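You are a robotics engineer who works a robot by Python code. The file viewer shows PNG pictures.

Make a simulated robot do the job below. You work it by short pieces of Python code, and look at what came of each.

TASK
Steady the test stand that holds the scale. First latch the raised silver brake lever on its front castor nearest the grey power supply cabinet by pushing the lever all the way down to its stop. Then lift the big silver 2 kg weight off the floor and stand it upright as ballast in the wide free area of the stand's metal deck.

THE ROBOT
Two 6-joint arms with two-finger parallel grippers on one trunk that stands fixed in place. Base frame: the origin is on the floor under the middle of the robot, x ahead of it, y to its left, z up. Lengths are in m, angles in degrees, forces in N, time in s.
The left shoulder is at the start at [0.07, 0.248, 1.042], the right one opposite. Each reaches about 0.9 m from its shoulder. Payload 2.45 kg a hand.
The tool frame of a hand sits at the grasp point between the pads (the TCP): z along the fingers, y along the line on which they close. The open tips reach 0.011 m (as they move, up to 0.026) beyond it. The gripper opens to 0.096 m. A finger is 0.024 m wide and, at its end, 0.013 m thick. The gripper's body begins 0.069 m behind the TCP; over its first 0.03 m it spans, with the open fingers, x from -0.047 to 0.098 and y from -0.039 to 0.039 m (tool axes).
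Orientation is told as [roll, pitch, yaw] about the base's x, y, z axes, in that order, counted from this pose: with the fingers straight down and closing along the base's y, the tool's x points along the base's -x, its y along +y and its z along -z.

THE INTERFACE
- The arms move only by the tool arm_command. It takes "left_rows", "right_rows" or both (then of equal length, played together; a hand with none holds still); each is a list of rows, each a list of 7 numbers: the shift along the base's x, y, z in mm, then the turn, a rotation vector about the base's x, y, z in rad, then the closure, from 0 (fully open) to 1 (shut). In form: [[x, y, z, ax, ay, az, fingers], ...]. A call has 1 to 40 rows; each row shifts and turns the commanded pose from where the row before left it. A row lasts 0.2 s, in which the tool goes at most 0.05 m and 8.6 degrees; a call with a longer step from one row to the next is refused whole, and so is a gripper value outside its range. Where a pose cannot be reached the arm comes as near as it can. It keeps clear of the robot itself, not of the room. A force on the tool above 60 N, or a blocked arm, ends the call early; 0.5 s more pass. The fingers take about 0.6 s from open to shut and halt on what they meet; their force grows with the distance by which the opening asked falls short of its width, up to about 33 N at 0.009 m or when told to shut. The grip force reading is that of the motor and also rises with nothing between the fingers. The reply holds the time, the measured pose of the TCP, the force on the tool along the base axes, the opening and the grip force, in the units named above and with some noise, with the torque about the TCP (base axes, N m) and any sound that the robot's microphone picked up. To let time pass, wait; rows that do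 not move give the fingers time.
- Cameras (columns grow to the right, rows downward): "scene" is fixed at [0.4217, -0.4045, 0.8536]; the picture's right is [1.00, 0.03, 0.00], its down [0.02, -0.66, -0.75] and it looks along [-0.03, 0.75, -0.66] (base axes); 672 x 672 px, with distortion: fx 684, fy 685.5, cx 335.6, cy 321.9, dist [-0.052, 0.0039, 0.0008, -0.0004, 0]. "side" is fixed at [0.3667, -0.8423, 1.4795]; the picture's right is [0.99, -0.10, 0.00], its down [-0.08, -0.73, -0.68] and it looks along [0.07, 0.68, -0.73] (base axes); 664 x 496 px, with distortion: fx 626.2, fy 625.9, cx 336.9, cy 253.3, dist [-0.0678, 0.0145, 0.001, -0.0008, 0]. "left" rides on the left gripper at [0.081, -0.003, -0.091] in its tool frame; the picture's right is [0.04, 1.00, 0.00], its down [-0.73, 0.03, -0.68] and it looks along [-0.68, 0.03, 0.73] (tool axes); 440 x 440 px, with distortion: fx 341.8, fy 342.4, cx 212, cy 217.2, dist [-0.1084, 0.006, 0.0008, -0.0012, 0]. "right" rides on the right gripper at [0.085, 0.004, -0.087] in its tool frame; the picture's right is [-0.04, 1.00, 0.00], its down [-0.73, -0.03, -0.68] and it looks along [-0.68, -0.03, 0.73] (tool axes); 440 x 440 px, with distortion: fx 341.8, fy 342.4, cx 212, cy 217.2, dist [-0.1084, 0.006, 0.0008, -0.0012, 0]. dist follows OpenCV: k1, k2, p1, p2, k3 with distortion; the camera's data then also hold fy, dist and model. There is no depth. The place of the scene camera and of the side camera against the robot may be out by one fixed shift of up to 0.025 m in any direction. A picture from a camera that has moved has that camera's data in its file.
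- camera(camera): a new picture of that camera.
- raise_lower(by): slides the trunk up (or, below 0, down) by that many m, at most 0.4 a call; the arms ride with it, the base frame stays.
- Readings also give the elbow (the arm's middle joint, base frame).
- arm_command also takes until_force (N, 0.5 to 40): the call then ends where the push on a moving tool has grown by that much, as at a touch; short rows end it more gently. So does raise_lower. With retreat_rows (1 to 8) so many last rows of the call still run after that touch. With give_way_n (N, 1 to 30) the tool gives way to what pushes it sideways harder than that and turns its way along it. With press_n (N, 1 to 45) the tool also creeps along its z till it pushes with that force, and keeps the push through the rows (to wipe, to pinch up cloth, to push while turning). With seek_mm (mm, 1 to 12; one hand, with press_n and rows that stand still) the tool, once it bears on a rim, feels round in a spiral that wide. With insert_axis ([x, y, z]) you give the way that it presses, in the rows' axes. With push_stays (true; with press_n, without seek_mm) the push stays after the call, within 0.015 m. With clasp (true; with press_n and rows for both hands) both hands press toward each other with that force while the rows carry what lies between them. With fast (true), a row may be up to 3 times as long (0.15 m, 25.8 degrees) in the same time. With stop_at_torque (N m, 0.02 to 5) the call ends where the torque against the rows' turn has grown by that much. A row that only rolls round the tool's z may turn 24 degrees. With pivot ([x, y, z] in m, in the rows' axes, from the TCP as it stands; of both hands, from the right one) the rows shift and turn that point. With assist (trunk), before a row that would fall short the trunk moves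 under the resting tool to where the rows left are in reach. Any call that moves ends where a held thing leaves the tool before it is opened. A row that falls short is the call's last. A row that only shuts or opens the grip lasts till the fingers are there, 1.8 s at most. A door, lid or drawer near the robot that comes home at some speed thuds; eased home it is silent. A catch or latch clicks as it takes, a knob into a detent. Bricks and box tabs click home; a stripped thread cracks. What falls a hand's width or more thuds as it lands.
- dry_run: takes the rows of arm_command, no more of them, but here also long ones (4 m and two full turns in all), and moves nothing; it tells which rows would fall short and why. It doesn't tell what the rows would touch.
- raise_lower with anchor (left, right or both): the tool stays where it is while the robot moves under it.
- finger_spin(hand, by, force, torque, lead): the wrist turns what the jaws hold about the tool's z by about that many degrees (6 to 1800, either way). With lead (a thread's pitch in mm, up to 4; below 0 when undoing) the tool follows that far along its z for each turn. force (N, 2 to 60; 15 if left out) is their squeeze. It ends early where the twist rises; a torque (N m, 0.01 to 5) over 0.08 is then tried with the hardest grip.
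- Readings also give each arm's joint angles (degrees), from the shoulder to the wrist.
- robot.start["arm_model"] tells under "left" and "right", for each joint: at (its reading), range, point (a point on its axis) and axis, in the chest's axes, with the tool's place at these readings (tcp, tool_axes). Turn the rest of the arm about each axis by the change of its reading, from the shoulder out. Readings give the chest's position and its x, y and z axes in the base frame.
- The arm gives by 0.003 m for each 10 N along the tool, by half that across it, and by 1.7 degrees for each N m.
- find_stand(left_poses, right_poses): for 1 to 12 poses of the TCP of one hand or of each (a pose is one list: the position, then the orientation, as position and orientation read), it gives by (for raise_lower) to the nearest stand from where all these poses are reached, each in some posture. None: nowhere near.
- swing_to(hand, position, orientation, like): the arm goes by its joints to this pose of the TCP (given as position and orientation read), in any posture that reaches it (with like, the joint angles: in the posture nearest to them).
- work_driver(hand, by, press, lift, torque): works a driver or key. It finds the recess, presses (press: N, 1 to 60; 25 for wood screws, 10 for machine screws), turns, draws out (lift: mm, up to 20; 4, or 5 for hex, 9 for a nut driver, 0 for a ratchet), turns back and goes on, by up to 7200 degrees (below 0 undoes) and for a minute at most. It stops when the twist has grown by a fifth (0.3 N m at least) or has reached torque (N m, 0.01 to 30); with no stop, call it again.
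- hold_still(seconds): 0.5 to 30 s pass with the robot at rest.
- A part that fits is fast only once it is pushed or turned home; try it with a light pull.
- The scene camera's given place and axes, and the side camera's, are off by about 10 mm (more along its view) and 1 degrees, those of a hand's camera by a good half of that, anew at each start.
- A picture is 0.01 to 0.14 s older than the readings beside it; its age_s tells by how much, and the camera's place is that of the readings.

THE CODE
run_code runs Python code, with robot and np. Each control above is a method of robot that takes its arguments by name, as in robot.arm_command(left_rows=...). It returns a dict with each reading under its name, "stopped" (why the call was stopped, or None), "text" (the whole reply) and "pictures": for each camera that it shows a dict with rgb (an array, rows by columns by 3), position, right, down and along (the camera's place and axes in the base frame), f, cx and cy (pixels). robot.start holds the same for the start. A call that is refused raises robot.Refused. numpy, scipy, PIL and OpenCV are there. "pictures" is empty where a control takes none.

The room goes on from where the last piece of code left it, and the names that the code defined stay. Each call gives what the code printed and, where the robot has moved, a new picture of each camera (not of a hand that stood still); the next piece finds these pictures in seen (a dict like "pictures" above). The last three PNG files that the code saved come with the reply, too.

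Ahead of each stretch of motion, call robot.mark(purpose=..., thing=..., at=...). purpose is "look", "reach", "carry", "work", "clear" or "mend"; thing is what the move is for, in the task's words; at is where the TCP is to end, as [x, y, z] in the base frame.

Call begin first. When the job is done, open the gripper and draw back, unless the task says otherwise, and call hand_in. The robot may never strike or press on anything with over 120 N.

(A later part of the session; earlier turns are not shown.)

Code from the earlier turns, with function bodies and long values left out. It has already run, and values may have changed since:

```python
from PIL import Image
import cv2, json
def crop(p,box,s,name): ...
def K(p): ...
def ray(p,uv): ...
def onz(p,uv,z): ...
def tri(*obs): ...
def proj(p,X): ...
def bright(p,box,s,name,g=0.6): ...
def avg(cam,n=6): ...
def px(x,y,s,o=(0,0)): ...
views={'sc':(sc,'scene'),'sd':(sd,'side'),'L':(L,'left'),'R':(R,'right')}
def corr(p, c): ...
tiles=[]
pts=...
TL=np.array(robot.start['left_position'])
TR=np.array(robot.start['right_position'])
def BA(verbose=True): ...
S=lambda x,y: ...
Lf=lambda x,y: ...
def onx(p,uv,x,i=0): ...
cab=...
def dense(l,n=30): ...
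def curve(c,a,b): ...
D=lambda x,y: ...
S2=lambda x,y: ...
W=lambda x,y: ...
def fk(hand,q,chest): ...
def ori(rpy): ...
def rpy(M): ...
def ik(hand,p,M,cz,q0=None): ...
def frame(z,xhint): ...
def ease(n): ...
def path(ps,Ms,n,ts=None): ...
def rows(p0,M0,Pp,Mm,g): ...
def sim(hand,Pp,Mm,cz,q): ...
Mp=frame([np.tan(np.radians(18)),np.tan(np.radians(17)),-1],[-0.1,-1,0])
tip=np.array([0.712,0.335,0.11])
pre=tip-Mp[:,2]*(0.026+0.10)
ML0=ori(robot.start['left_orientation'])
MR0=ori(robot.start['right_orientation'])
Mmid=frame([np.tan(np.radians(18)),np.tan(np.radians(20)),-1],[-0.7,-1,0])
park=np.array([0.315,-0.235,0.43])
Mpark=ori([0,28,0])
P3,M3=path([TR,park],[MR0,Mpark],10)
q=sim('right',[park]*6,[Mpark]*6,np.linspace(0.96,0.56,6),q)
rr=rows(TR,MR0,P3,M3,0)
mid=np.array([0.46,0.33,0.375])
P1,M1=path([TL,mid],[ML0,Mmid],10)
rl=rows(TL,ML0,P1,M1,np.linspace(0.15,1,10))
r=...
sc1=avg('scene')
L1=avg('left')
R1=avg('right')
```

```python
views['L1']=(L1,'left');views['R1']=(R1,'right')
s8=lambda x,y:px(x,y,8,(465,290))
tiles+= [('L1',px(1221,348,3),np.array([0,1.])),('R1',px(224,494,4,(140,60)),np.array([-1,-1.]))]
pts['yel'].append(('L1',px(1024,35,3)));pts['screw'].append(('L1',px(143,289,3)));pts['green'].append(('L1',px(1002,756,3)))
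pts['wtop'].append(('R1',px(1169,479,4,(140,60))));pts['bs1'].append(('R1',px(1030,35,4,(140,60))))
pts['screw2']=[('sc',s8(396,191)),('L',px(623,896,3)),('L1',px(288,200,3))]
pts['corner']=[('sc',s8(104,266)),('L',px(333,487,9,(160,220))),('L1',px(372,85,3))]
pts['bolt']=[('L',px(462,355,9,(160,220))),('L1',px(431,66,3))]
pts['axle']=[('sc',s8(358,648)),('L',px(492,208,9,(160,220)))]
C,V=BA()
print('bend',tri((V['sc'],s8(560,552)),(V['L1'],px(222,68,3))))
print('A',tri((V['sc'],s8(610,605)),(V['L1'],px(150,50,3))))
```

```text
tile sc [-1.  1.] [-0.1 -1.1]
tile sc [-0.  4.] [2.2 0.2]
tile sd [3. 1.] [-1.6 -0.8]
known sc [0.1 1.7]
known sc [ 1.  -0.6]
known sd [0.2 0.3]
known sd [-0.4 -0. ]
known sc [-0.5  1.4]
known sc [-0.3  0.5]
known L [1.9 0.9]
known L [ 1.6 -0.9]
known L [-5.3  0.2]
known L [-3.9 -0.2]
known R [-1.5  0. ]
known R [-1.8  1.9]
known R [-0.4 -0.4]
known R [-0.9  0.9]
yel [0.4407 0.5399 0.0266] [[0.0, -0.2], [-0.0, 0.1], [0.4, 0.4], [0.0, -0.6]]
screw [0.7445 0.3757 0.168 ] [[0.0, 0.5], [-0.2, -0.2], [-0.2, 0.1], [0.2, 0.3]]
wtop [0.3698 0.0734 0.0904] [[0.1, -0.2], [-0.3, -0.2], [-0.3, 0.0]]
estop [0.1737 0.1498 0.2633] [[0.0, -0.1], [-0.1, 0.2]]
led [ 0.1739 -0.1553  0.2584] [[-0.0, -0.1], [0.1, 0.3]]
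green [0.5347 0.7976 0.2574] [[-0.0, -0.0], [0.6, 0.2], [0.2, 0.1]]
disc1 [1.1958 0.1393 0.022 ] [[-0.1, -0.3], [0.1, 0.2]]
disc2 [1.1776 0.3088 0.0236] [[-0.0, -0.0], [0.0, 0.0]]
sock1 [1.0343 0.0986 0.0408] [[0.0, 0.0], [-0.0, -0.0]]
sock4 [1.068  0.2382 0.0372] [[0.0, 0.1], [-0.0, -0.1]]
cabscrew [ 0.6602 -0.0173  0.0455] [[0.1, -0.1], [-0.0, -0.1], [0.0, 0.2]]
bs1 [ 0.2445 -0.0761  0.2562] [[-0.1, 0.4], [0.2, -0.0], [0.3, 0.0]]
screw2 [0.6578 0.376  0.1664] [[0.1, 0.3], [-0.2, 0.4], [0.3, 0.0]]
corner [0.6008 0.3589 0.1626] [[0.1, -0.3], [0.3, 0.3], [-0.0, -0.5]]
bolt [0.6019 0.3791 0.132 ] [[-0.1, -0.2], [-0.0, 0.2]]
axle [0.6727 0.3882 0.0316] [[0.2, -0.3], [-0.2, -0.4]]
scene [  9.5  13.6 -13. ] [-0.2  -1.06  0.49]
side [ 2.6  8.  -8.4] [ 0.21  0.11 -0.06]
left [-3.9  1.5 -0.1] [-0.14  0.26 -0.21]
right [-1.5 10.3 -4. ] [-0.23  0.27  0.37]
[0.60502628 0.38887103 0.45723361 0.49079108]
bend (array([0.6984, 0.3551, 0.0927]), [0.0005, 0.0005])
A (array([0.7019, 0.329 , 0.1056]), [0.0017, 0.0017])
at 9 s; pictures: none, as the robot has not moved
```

```python
tip=np.array([0.714,0.338,0.105]);pre=tip-Mp[:,2]*(0.026+0.07);print(pre)
robot.mark(purpose='reach',thing='silver brake lever on the front castor',at=pre.round(3).tolist())
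r=robot.raise_lower(by=-0.08);print(r['stopped'],r['left_position'],r['right_position'])
def cur(r,h='left'): return np.array(r[h+'_position']),ori(r[h+'_orientation'])
p0,M0=cur(r)
P2,M2=path([p0,[0.63,0.295,0.245],pre],[M0,Mp,Mp],10)
rl=rows(p0,M0,P2,M2,1)
d=robot.dry_run(left_rows=rl)['text'];print(d)
if 'every row' in d and not r['stopped']:
    r=robot.arm_command(left_rows=rl);print(r['text'])
    L2=avg('left');sc2=avg('scene')
    bright(L2,(0,0,440,300),3,'b.png',0.6);bright(sc2,(445,250,605,400),6,'a.png')
```

```text
[0.68551412 0.31119643 0.19267054]
None [0.4614, 0.3292, 0.2958] [0.3137, -0.2337, 0.3516]
max step 32.9 6.0
every row is in reach
clock: 13.4
left_position: [0.6863, 0.312, 0.1924]
left_orientation: [-17.2, -17.5, 89.6]
left_ft_force: [-0.7, 0.5, 0.5]
left_wrist_torque: [0.01, -0.02, 0.01]
left_finger_gap: 0.0001
left_grip_force: 24.2
left_joint angles: [106.2, 0.5, 0.0, 76.0, 124.1, 20.2, -42.1]
left_elbow: [0.4389, 0.2518, 0.6374]
right_position: [0.3141, -0.235, 0.3501]
right_orientation: [0.1, 27.7, 0.2]
right_ft_force: [0.3, 0.0, 0.1]
right_wrist_torque: [-0.04, 0.02, -0.05]
right_finger_gap: 0.0961
right_grip_force: 0.0
right_joint angles: [141.8, -4.3, 0.0, 132.4, 6.9, -37.1, -4.9]
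right_elbow: [0.3286, -0.2204, 0.8369]
left joints allow a turn about the tool's z of: [130.0, -210.0]
trunk travel left (down, up): [-0.046, 0.794]
chest position: [0.0026, 0.0005, 0.5617]
chest axes: [[1.0, 0.0, -0.0042], [0.0, 1.0, -0.0002], [0.0042, 0.0002, 1.0]]
at 13 s; pictures: scene, right, left, side, b.png, a.png
```

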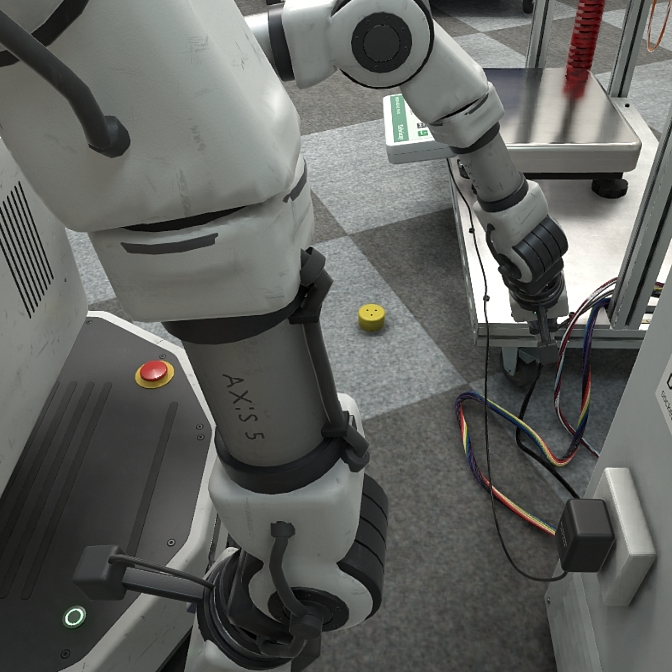

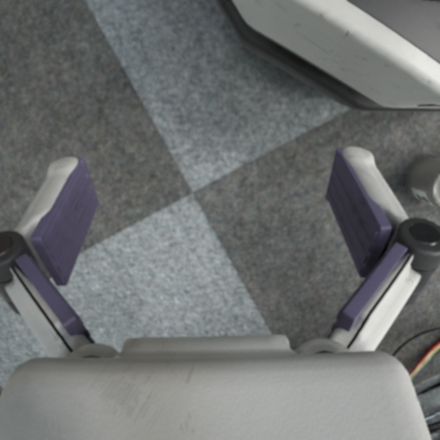

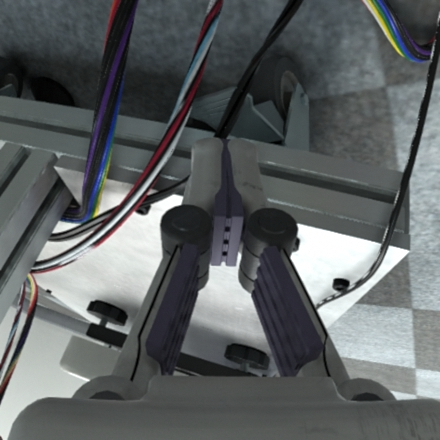

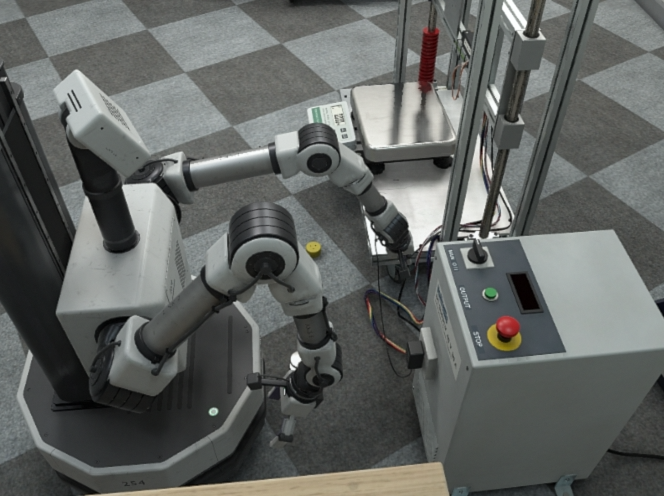

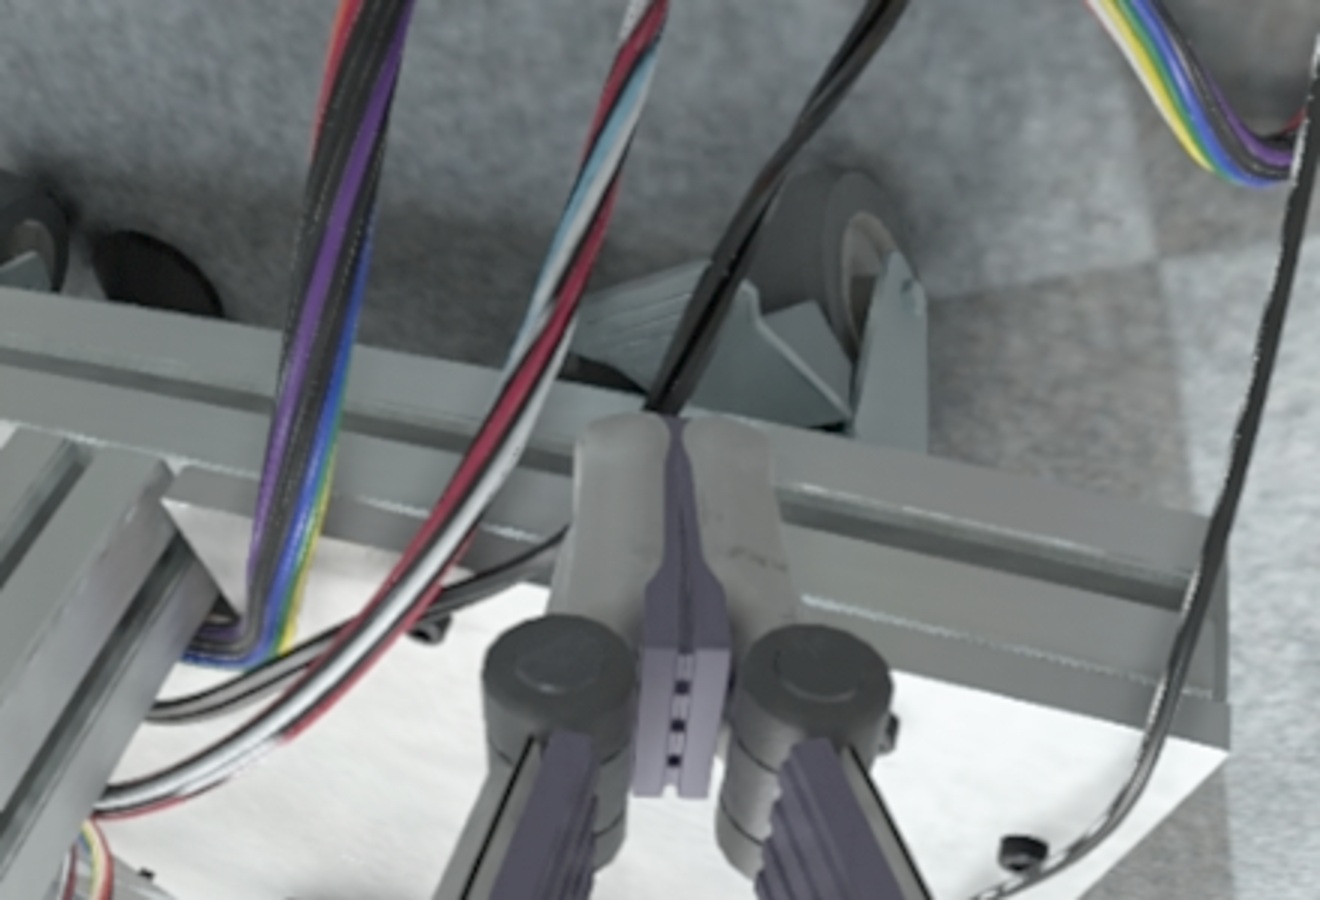

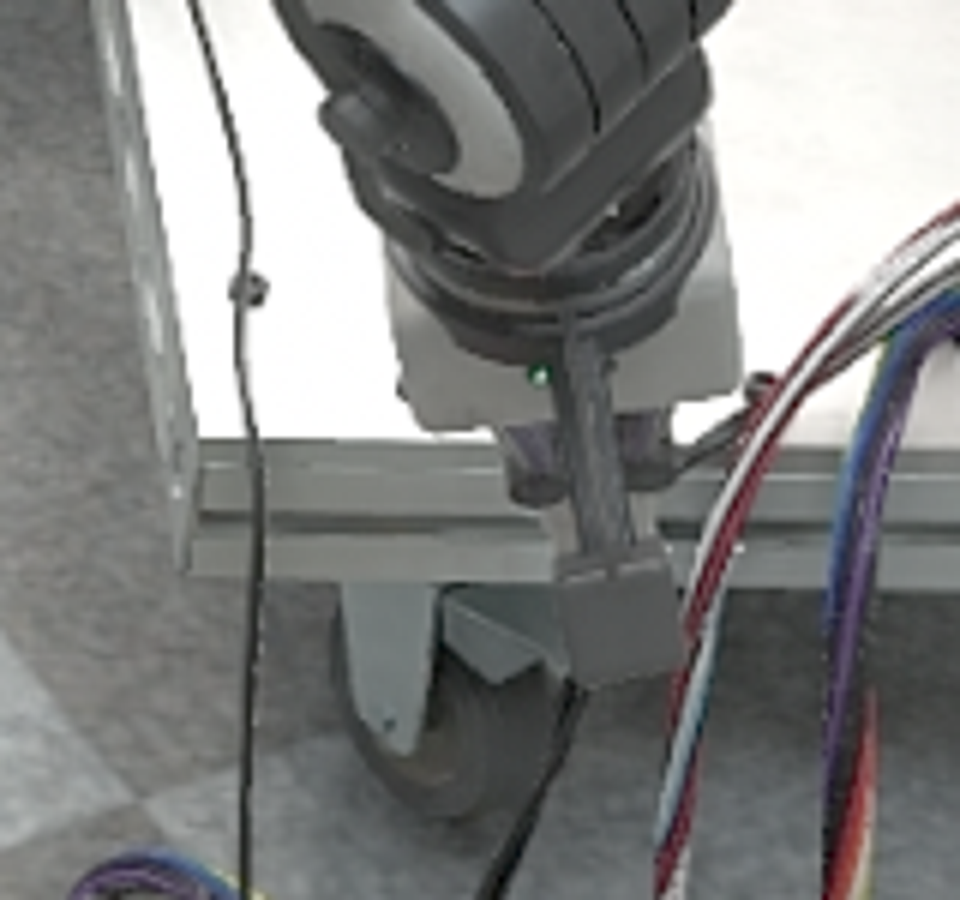

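```python
views['L2']=(L2,'left')
pts['corner'].append(('L2',px(1227,751,3)));pts['axle'].append(('L2',px(908,288,3)));pts['screw'].append(('L2',px(426,632,3)))
pts['bend']=[('sc',s8(560,552)),('L1',px(222,68,3)),('L2',px(757,320,3))]
pts['skirt']=[('sc',s8(503,593)),('L2',px(813,302,3))]
pts['root']=[('sc',s8(435,478)),('L2',px(851,421,3))]
C,V=BA()
def stretch(p,box,s,name,lo=20,hi=130):
    a=np.clip((p['rgb'].astype(float)-lo)/(hi-lo),0,1)*255
    im=Image.fromarray(a.astype(np.uint8)).crop(box);im.resize((im.width*s,im.height*s),Image.BICUBIC).save(name)
stretch(L2,(170,60,320,160),8,'a.png');stretch(L1,(20,0,120,70),10,'b.png');stretch(sc1,(505,335,580,380),14,'c.png')
```

```text
tile sc [-1.  1.] [-0.1 -1. ]
tile sc [-0.  4.] [2.3 0.2]
tile sd [3. 1.] [-1.6 -0.8]
known sc [0.  1.6]
known sc [ 1.6 -0.5]
known sd [0.2 0.3]
known sd [-0.2  0. ]
known sc [-0.5  1.2]
known sc [0.1 0.5]
known L [2.7 1.7]
known L [ 2.3 -0.4]
known L [-5.4  0.8]
known L [-3.9  0.2]
known R [-1.5  0.1]
known R [-1.8  2. ]
known R [-0.8 -0.5]
known R [-1.2  0.8]
yel [0.4407 0.5395 0.0268] [[0.1, -0.2], [0.0, 0.2], [0.4, 0.5], [0.1, -0.6]]
screw [0.7438 0.3747 0.1689] [[0.1, 0.4], [-0.2, -0.2], [-0.3, 0.3], [0.2, 0.5], [0.2, -0.1]]
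wtop [0.3696 0.0734 0.0909] [[0.1, -0.2], [-0.3, -0.3], [-0.3, 0.0]]
estop [0.1738 0.1501 0.2633] [[0.0, -0.1], [-0.1, 0.2]]
led [ 0.1737 -0.1546  0.2581] [[-0.0, -0.1], [0.1, 0.3]]
green [0.5347 0.7958 0.2579] [[0.1, -0.0], [0.6, 0.3], [0.3, 0.1]]
disc1 [1.1911 0.1387 0.0244] [[-0.1, -0.3], [0.1, 0.2]]
disc2 [1.1738 0.3076 0.0256] [[0.0, 0.0], [-0.0, -0.0]]
sock1 [1.0308 0.0983 0.0429] [[0.0, 0.1], [-0.0, -0.1]]
sock4 [1.0648 0.2373 0.039 ] [[0.0, 0.1], [-0.0, -0.1]]
cabscrew [ 0.6597 -0.017   0.0455] [[0.1, -0.1], [-0.0, -0.1], [-0.0, 0.2]]
bs1 [ 0.2444 -0.0757  0.2563] [[-0.1, 0.5], [0.2, -0.0], [0.4, 0.0]]
screw2 [0.6573 0.3751 0.1669] [[0.1, 0.4], [-0.2, 0.4], [0.4, 0.0]]
corner [0.6006 0.3584 0.1632] [[0.3, -0.5], [0.4, 0.6], [0.0, -0.0], [0.3, -0.3]]
bolt [0.6018 0.3785 0.1321] [[-0.1, -0.2], [-0.0, 0.1]]
axle [0.6703 0.3863 0.0333] [[-0.7, -0.2], [-0.7, -0.6], [-0.5, 0.1]]
bend [0.6976 0.3536 0.0922] [[0.1, 0.6], [0.0, -1.6], [-0.4, 0.8]]
skirt [0.6878 0.3544 0.082 ] [[-0.2, -0.4], [-0.1, -0.2]]
root [0.6747 0.3707 0.0978] [[-0.0, -0.5], [0.0, -0.2]]
scene [  9.2  13.6 -12. ] [-0.2  -1.05  0.51]
side [ 1.9  7.9 -7.1] [ 0.21  0.13 -0.04]
left [-3.9  1.3 -0.5] [-0.15  0.19 -0.18]
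right [-1.5 10.5 -4.2] [-0.17  0.29  0.42]
[0.60482809 0.38856282 0.45667305 0.49048477]
at 13 s; pictures: a.png, b.png, c.png
```

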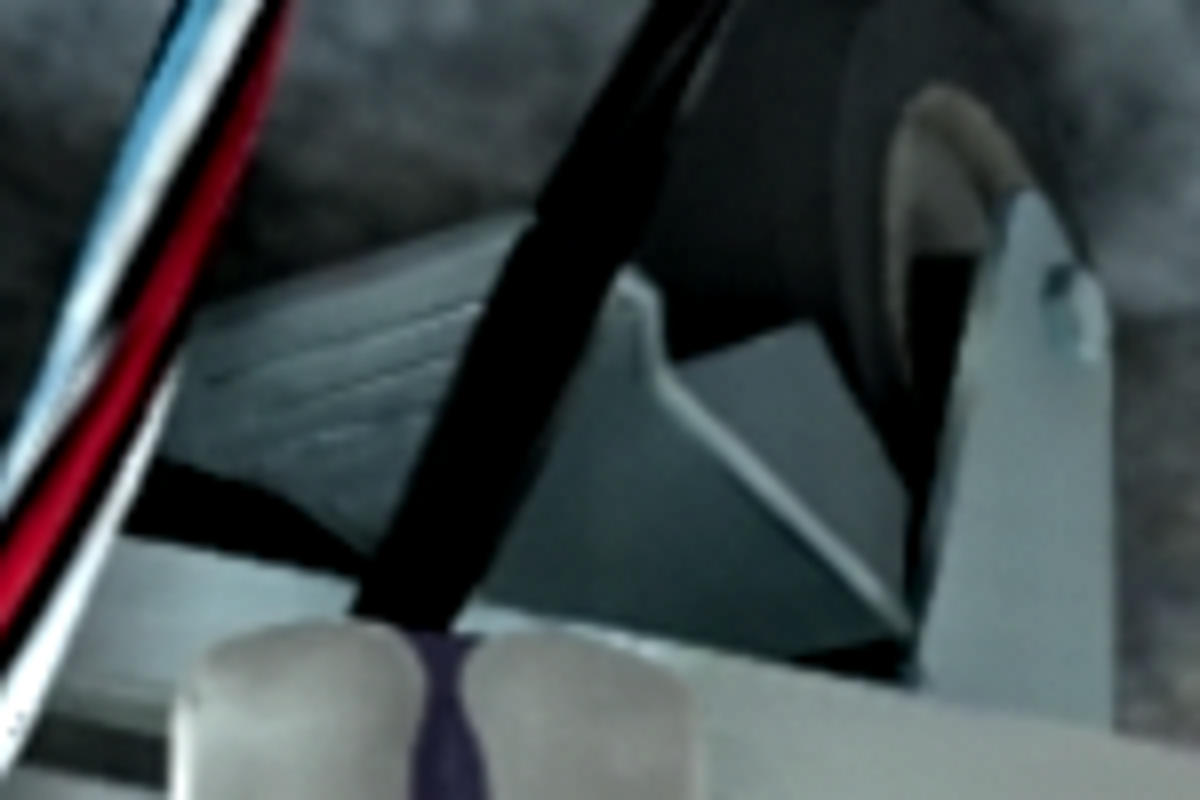

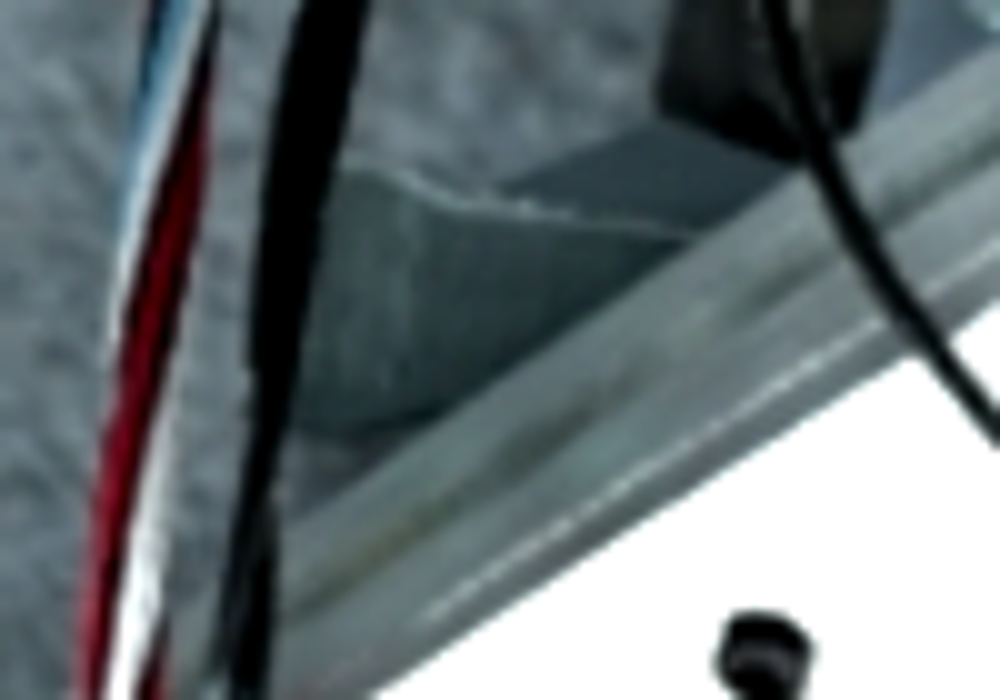

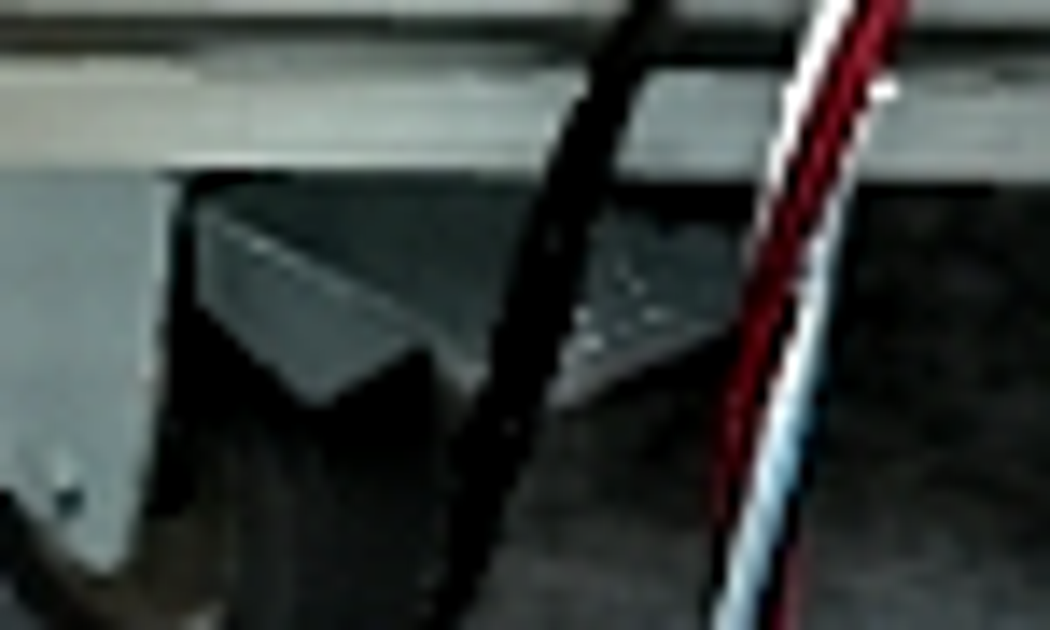

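```python
def ortho(p,z,x0=0.66,x1=0.77,y0=0.30,y1=0.39,res=0.00025,lo=20,hi=140):
    xs=np.arange(x0,x1,res);ys=np.arange(y1,y0,-res)
    X,Y=np.meshgrid(xs,ys);uv=proj(p,np.stack([X.ravel(),Y.ravel(),np.full(X.size,z)],1)).reshape(*X.shape,2).astype(np.float32)
    a=cv2.remap(p['rgb'],uv[...,0],uv[...,1],cv2.INTER_CUBIC)
    a=(np.clip((a.astype(float)-lo)/(hi-lo),0,1)*255).astype(np.uint8).copy()
    for x in np.arange(np.ceil(x0*100)/100,x1,0.01):
        for y in np.arange(np.ceil(y0*100)/100,y1,0.01):
            cv2.circle(a,(int((x-x0)/res),int((y1-y)/res)),3 if (round(x*100)%5==0 and round(y*100)%5==0) else 1,(255,255,0),-1)
    return a
SC1=corr(sc1,C['scene'])
for z,n in ((0.092,'a.png'),(0.097,'b.png')):
    o=[ortho(p,z) for p in (SC1,V['L'],V['L1'],V['L2'])]
    Image.fromarray(np.vstack([np.hstack(o[:2]),np.hstack(o[2:])])).save(n)
p0,M0=cur(r)
# closed fingertip in tool frame
for q in [(580,432),(600,420),(677,418),(750,422),(772,437)]:
    o,d=ray(V['L2'],px(*q,3));o=M0.T@(o-p0);d=M0.T@d;print((o+d*(0.011-o[0])/d[0]).round(4))
```

```text
[ 0.011  -0.0114  0.0256]
[ 0.011  -0.0089  0.0289]
[0.011  0.0015 0.0302]
[0.011  0.0114 0.03  ]
[0.011  0.014  0.0263]
at 13 s; pictures: a.png, b.png
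```

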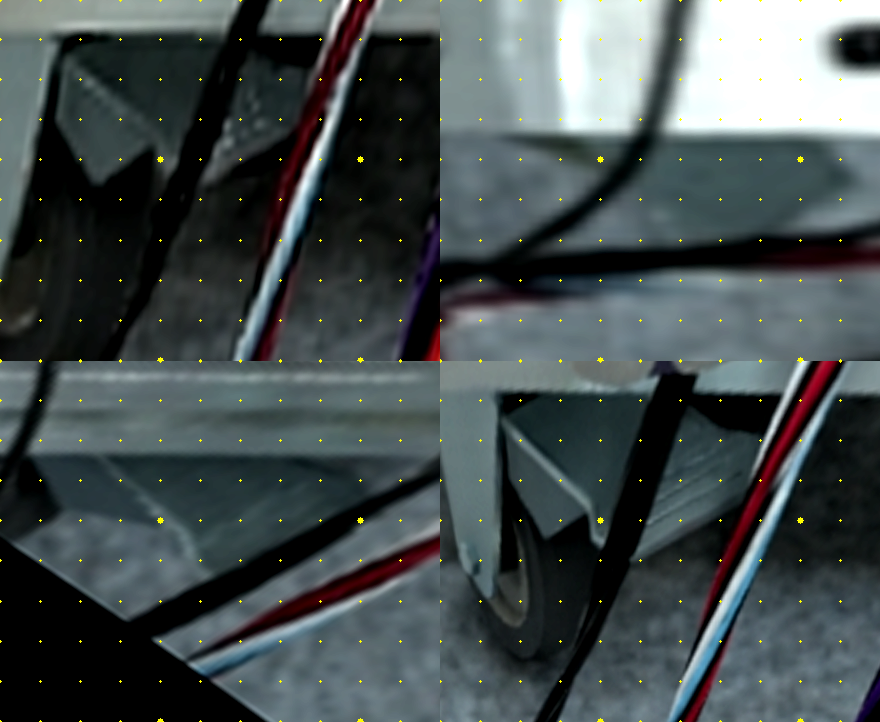

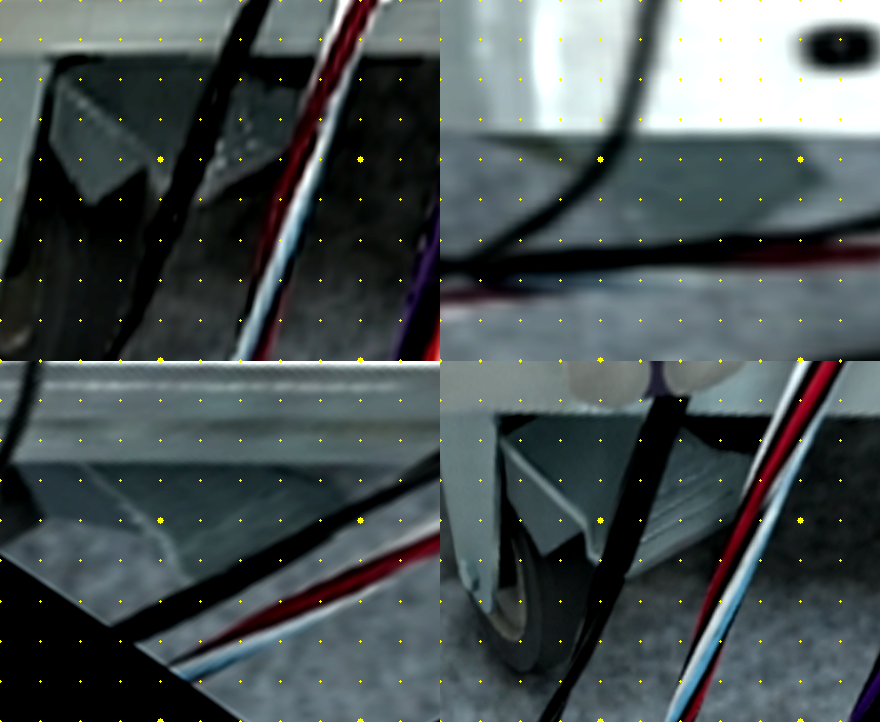

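```python
for z,n in ((0.104,'a.png'),(0.110,'b.png')):
    o=[ortho(p,z) for p in (SC1,V['L'],V['L1'],V['L2'])]
    Image.fromarray(np.vstack([np.hstack(o[:2]),np.hstack(o[2:])])).save(n)
print([onx(V['L2'],px(*q,3),0.358,1).round(4).tolist() for q in [(800,428),(400,352),(810,598),(1000,700)]])
```

```text
[[0.6832, 0.358, 0.1145], [0.7699, 0.358, 0.1139], [0.673, 0.358, 0.1529], [0.6384, 0.358, 0.1642]]
at 13 s; pictures: a.png, b.png
```

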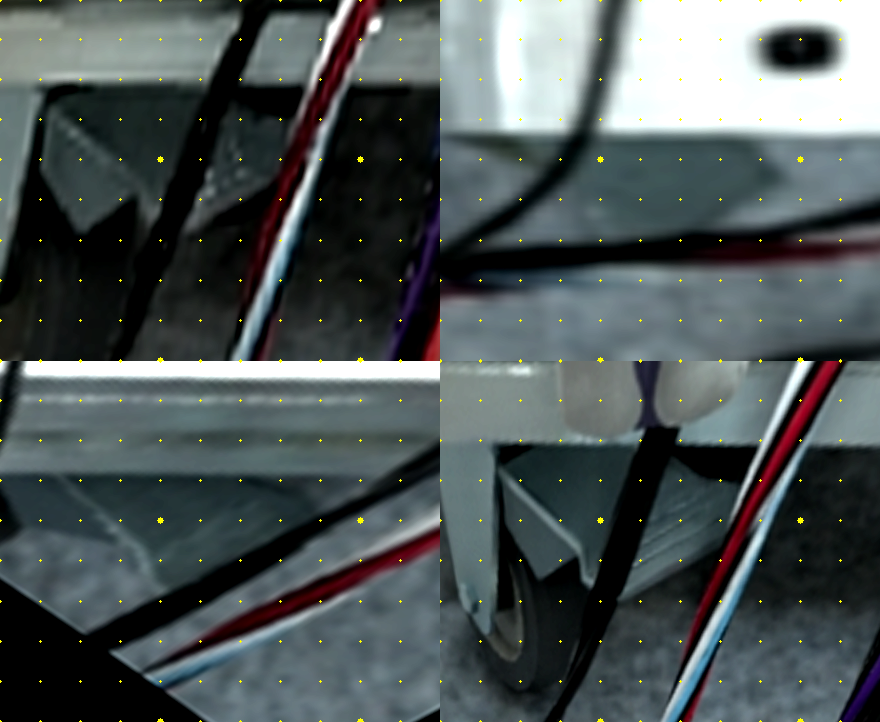

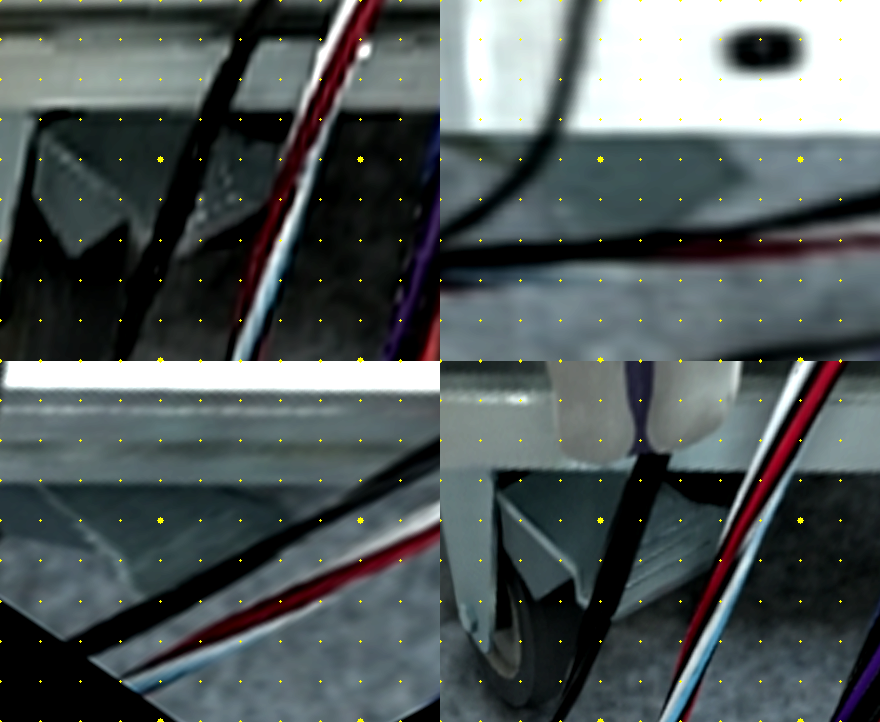

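```python
Mp=frame([np.tan(np.radians(15)),np.tan(np.radians(22)),-1],[0.0,-1,0]);print(Mp.round(2))
c0=np.array([0.722,0.3435,0.111]);tcp0=c0-0.026*Mp[:,2]
robot.mark(purpose='reach',thing='silver brake lever on the front castor',at=tcp0.round(3).tolist())
p0,M0=cur(r)
a=tcp0-0.02*Mp[:,2]
Pp,Mm=path([p0,a,tcp0,tcp0+[0,0,-0.008]],[M0,Mp,Mp,Mp],12)
rl=rows(p0,M0,Pp,Mm,1)
d=robot.dry_run(left_rows=rl+[[-2,4,-35,0,0,0,1]])['text'];print(d)
if 'every row' in d:
    r=robot.arm_command(left_rows=rl,until_force=5);print(r['text'])
    p,M=cur(r);print('tip',p+0.026*M[:,2])
    L3=avg('left',3);sc3=avg('scene',3)
    bright(L3,(0,0,440,300),3,'b.png',0.6);bright(sc3,(445,270,605,420),6,'a.png')
```

```text
[[ 0.09 -0.97  0.24]
 [-0.93  0.    0.36]
 [-0.35 -0.26 -0.9 ]]
max step 8.4 1.3
every row is in reach
clock: 15.8
left_position: [0.704, 0.3203, 0.1666]
left_orientation: [-16.1, -19.7, 94.2]
left_ft_force: [-1.1, -0.5, 2.8]
left_wrist_torque: [0.0, -0.03, 0.02]
left_finger_gap: 0.0001
left_grip_force: 24.7
left_joint angles: [99.5, 0.1, 0.0, 64.2, 132.4, 27.7, -47.4]
left_elbow: [0.4456, 0.2491, 0.596]
right_position: [0.3141, -0.2351, 0.35]
right_orientation: [0.2, 27.7, 0.2]
right_ft_force: [0.6, 0.2, -0.5]
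right_wrist_torque: [0.02, 0.01, 0.02]
right_finger_gap: 0.0961
right_grip_force: 0.0
right_joint angles: [141.8, -4.3, 0.0, 132.4, 6.9, -37.1, -4.9]
right_elbow: [0.3286, -0.2204, 0.8369]
left joints allow a turn about the tool's z of: [120.0, -220.0]
trunk travel left (down, up): [-0.046, 0.794]
chest position: [0.0025, 0.0004, 0.5617]
chest axes: [[1.0, 0.0, -0.0039], [0.0, 1.0, 0.0], [0.0039, 0.0, 1.0]]
stopped in row 7 (left hand): the force on the tool changed by as much as was asked; the commanded pose now lies on the row's line, as far along as the tool got
tip [0.7105741  0.32922617 0.14308182]
at 16 s; pictures: scene, left, side, b.png, a.png
```

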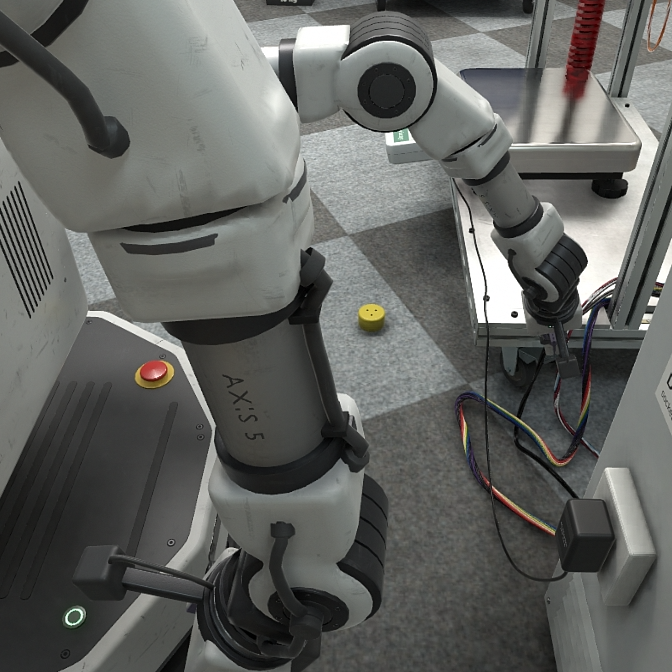

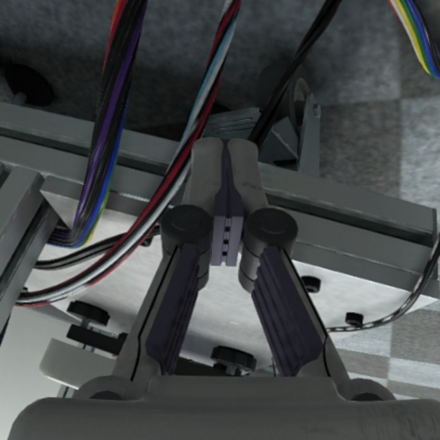

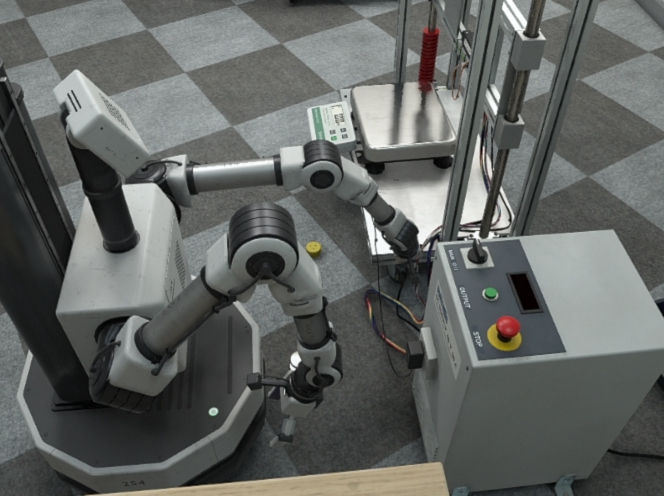

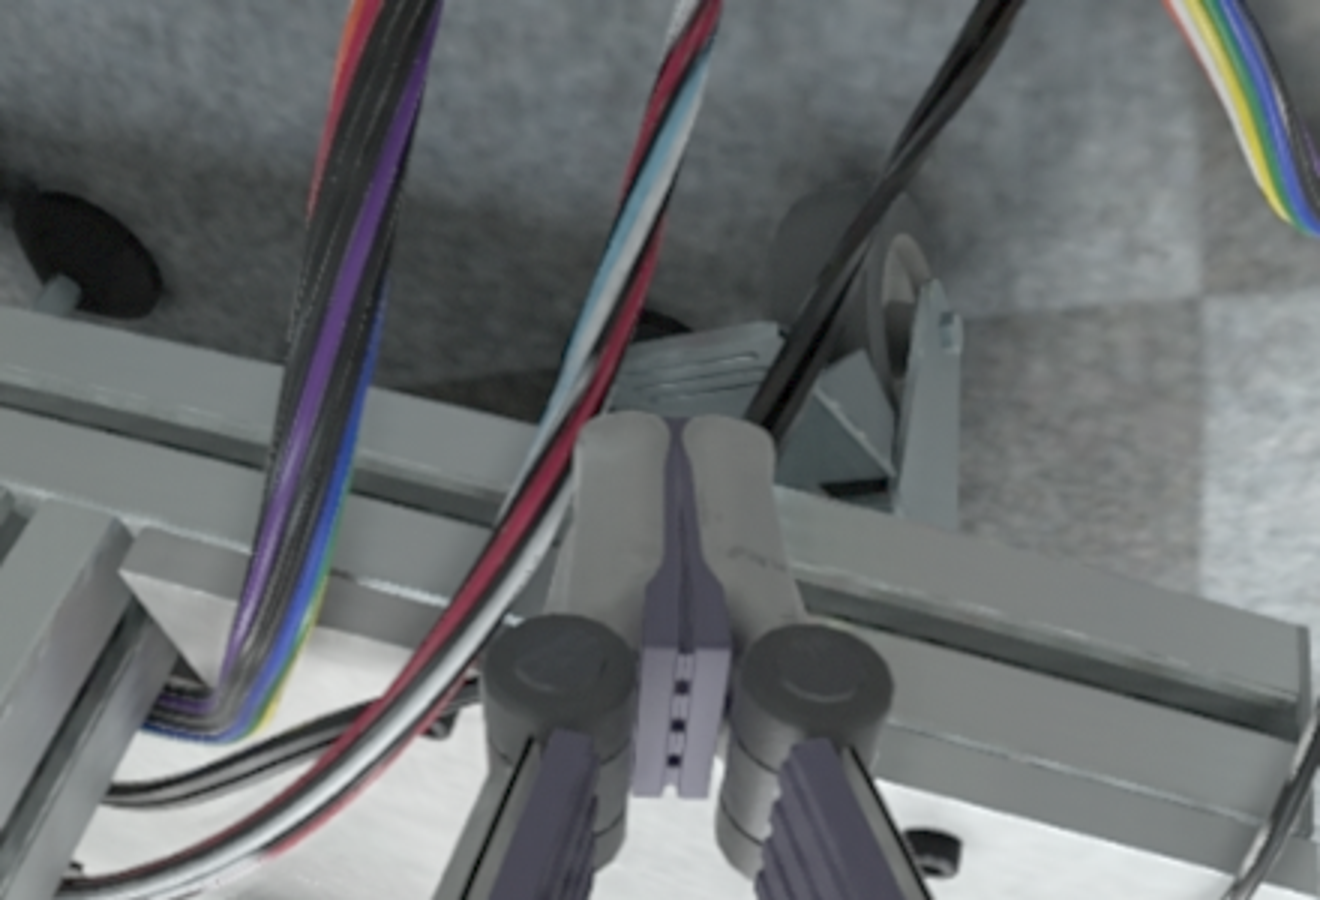

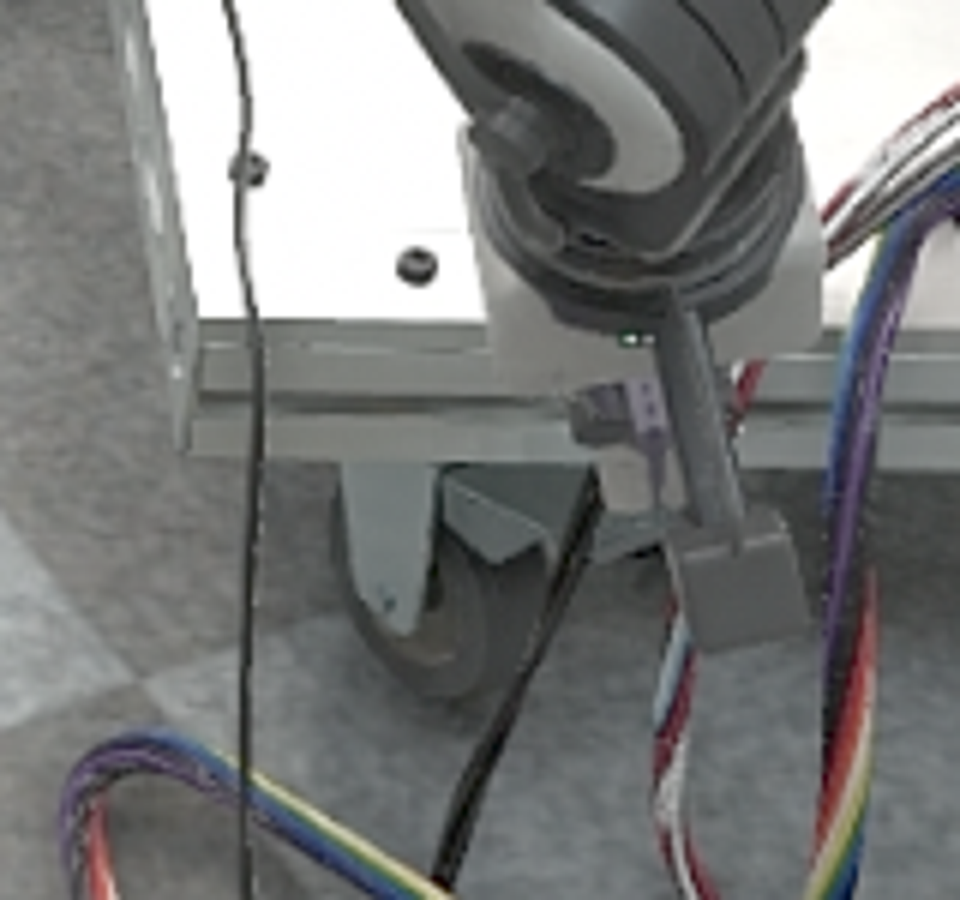

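```python
sc3=avg('scene',8);L3=avg('left',6)
d=np.abs(sc3['rgb'].astype(int)-sc2['rgb'].astype(int)).max(2)
box=(440,250,672,560)
ims=[Image.fromarray(a).crop(box).resize((232*2,310*2),Image.BICUBIC) for a in (sc2['rgb'],sc3['rgb'],np.dstack([np.clip(d*4,0,255).astype(np.uint8)]*3))]
Image.fromarray(np.hstack([np.array(i) for i in ims])).save('a.png')
V['L3']=corr(L3,C['left']);V['sc1']=SC1
c={'black':{'L2':[px(*q,3) for q in [(885,5),(830,88),(770,180),(722,275),(690,340),(660,405)]],
            'L1':[px(*q,3) for q in [(156,0),(146,70),(138,150),(130,220),(118,275),(113,330)]],
            'L':cab['black']['L']},
   'rw':{'L2':[px(*q,3) for q in [(648,5),(620,105),(580,235),(540,350),(495,440),(440,550),(380,625),(290,715),(200,775),(105,802)]],
         'L1':[px(*q,3) for q in [(117,0),(105,75),(97,160),(95,250),(95,330),(97,420)]],'L':cab['redwhite']['L']}}
for k in c:
    print(k);curve(c[k],'L2','L');print();curve(c[k],'L2','L1')
stretch(L3,(150,60,340,190),6,'b.png',10,120)
for n in ('axle','root','skirt'):
    X=tri(*[(V[v],uv) for v,uv in pts[n]])[0];print(n,(proj(V['L3'],X)[0]+.5)*3)
```

```text
black
    [0.685 0.311 0.041] 0.0
    [0.691 0.317 0.064] 0.0
    [0.697 0.323 0.087] 0.0002
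    [0.7   0.328 0.11 ] 0.0002
    [0.703 0.332 0.123] 0.0002
    [0.705 0.336 0.136] 0.0002

    [0.685 0.305 0.092] 0.0171
    [0.692 0.314 0.088] 0.0096
    [0.697 0.322 0.09 ] 0.0004
    [0.701 0.328 0.11 ] 0.0001
    [0.703 0.332 0.123] 0.0
    [0.705 0.337 0.135] 0.0002
rw
    [0.731 0.311 0.052] 0.0001
    [0.729 0.318 0.078] 0.0001
    [0.728 0.326 0.108] 0.0003
    [0.727 0.332 0.132] 0.0
    [0.73  0.338 0.149] 0.0001
    [0.735 0.347 0.167] 0.0
    [0.743 0.354 0.18 ] 0.0
    [0.76  0.371 0.194] 0.0001
    [0.781 0.388 0.205] 0.0002
    [0.81  0.403 0.213] 0.0002

    [0.732 0.314 0.06 ] 0.007
    [0.73  0.32  0.074] 0.0001
    [0.728 0.326 0.108] 0.0001
    [0.728 0.332 0.132] 0.0001
    [0.731 0.339 0.148] 0.0002
    [0.735 0.347 0.167] 0.0002
    [0.744 0.357 0.179] 0.0001
    [0.76  0.371 0.194] 0.0002
    [0.782 0.389 0.205] 0.0001
    [0.793 0.39  0.21 ] 0.0087
axle [937.15238679 318.28306646]
root [898.0873147 483.0262976]
skirt [862.16168323 349.49886822]
at 16 s; pictures: a.png, b.png
```

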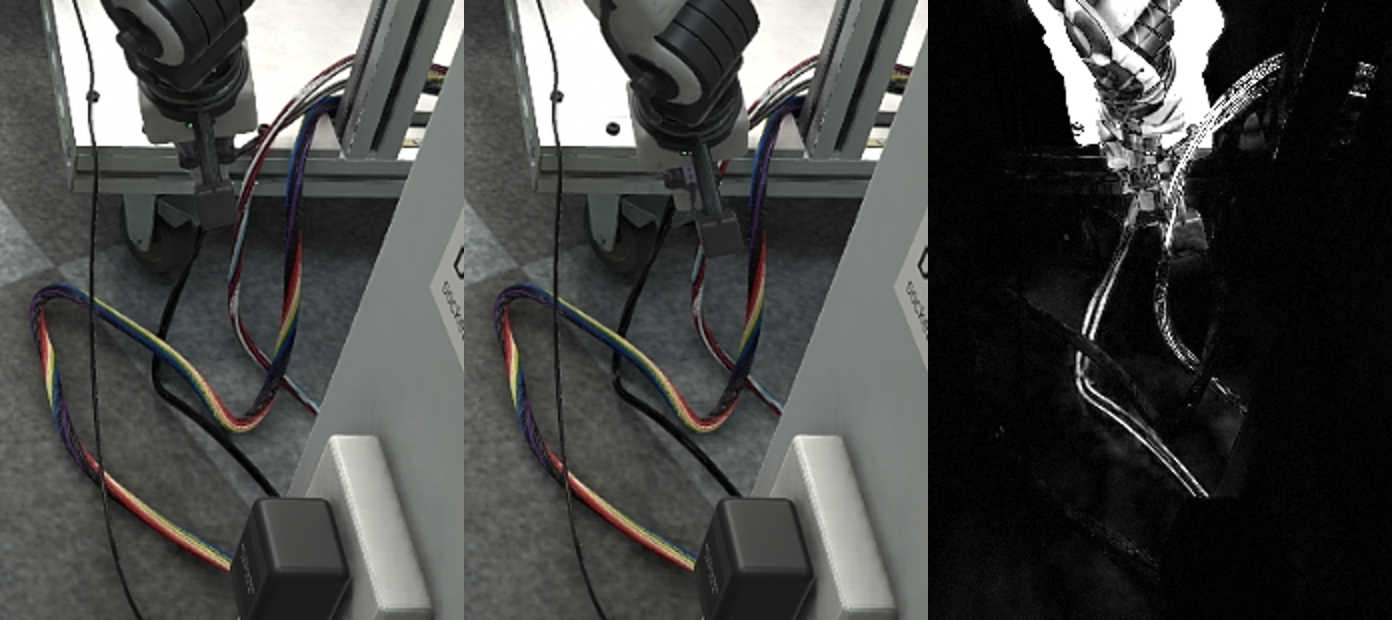

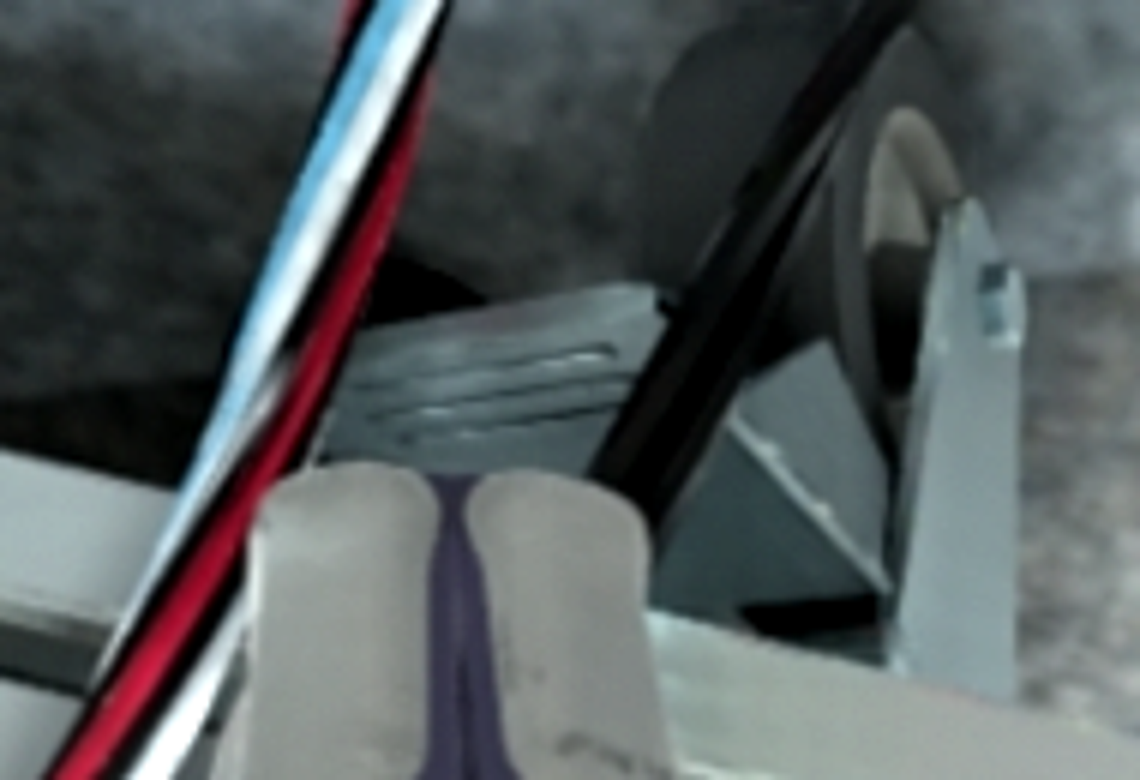

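```python
def tipmove(tips,n,uf,M=None,**kw):
    global r
    M=Mp if M is None else M
    p0,M0=cur(r)
    ps=[p0]+[np.array(t)-0.026*M[:,2] for t in tips]
    Pp,Mm=path(ps,[M0]+[M]*len(tips),n)
    r=robot.arm_command(left_rows=rows(p0,M0,Pp,Mm,1),until_force=uf,**kw);brief()
def brief():
    print('\n'.join(l for l in r['text'].split('\n') if not l.startswith(('right','chest','trunk'))))
    p,M=cur(r);print('tip',(p+0.026*M[:,2]).round(4))
def look():
    global Ln,scn
    Ln=avg('left',4);scn=avg('scene',4)
    stretch(Ln,(110,20,370,220),4,'b.png',5,130);bright(scn,(465,290,625,440),6,'a.png')
tipmove([[0.7155,0.328,0.128]],4,6);look()
```

```text
max step 5.0 0.6
clock: 17.1
left_position: [0.7064, 0.3199, 0.164]
left_orientation: [-16.1, -20.2, 95.2]
left_ft_force: [-1.8, -2.8, 5.0]
left_wrist_torque: [0.05, 0.02, 0.02]
left_finger_gap: 0.0001
left_grip_force: 24.5
left_joint angles: [98.5, -0.3, 0.0, 62.5, 132.8, 29.0, -46.8]
left_elbow: [0.4467, 0.2466, 0.5854]
left joints allow a turn about the tool's z of: [120.0, -220.0]
stopped in row 4 (left hand): the force on the tool changed by as much as was asked; the commanded pose now lies on the row's line, as far along as the tool got
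tip [0.7128 0.3291 0.1406]
at 17 s; pictures: scene, left, side, b.png, a.png
```

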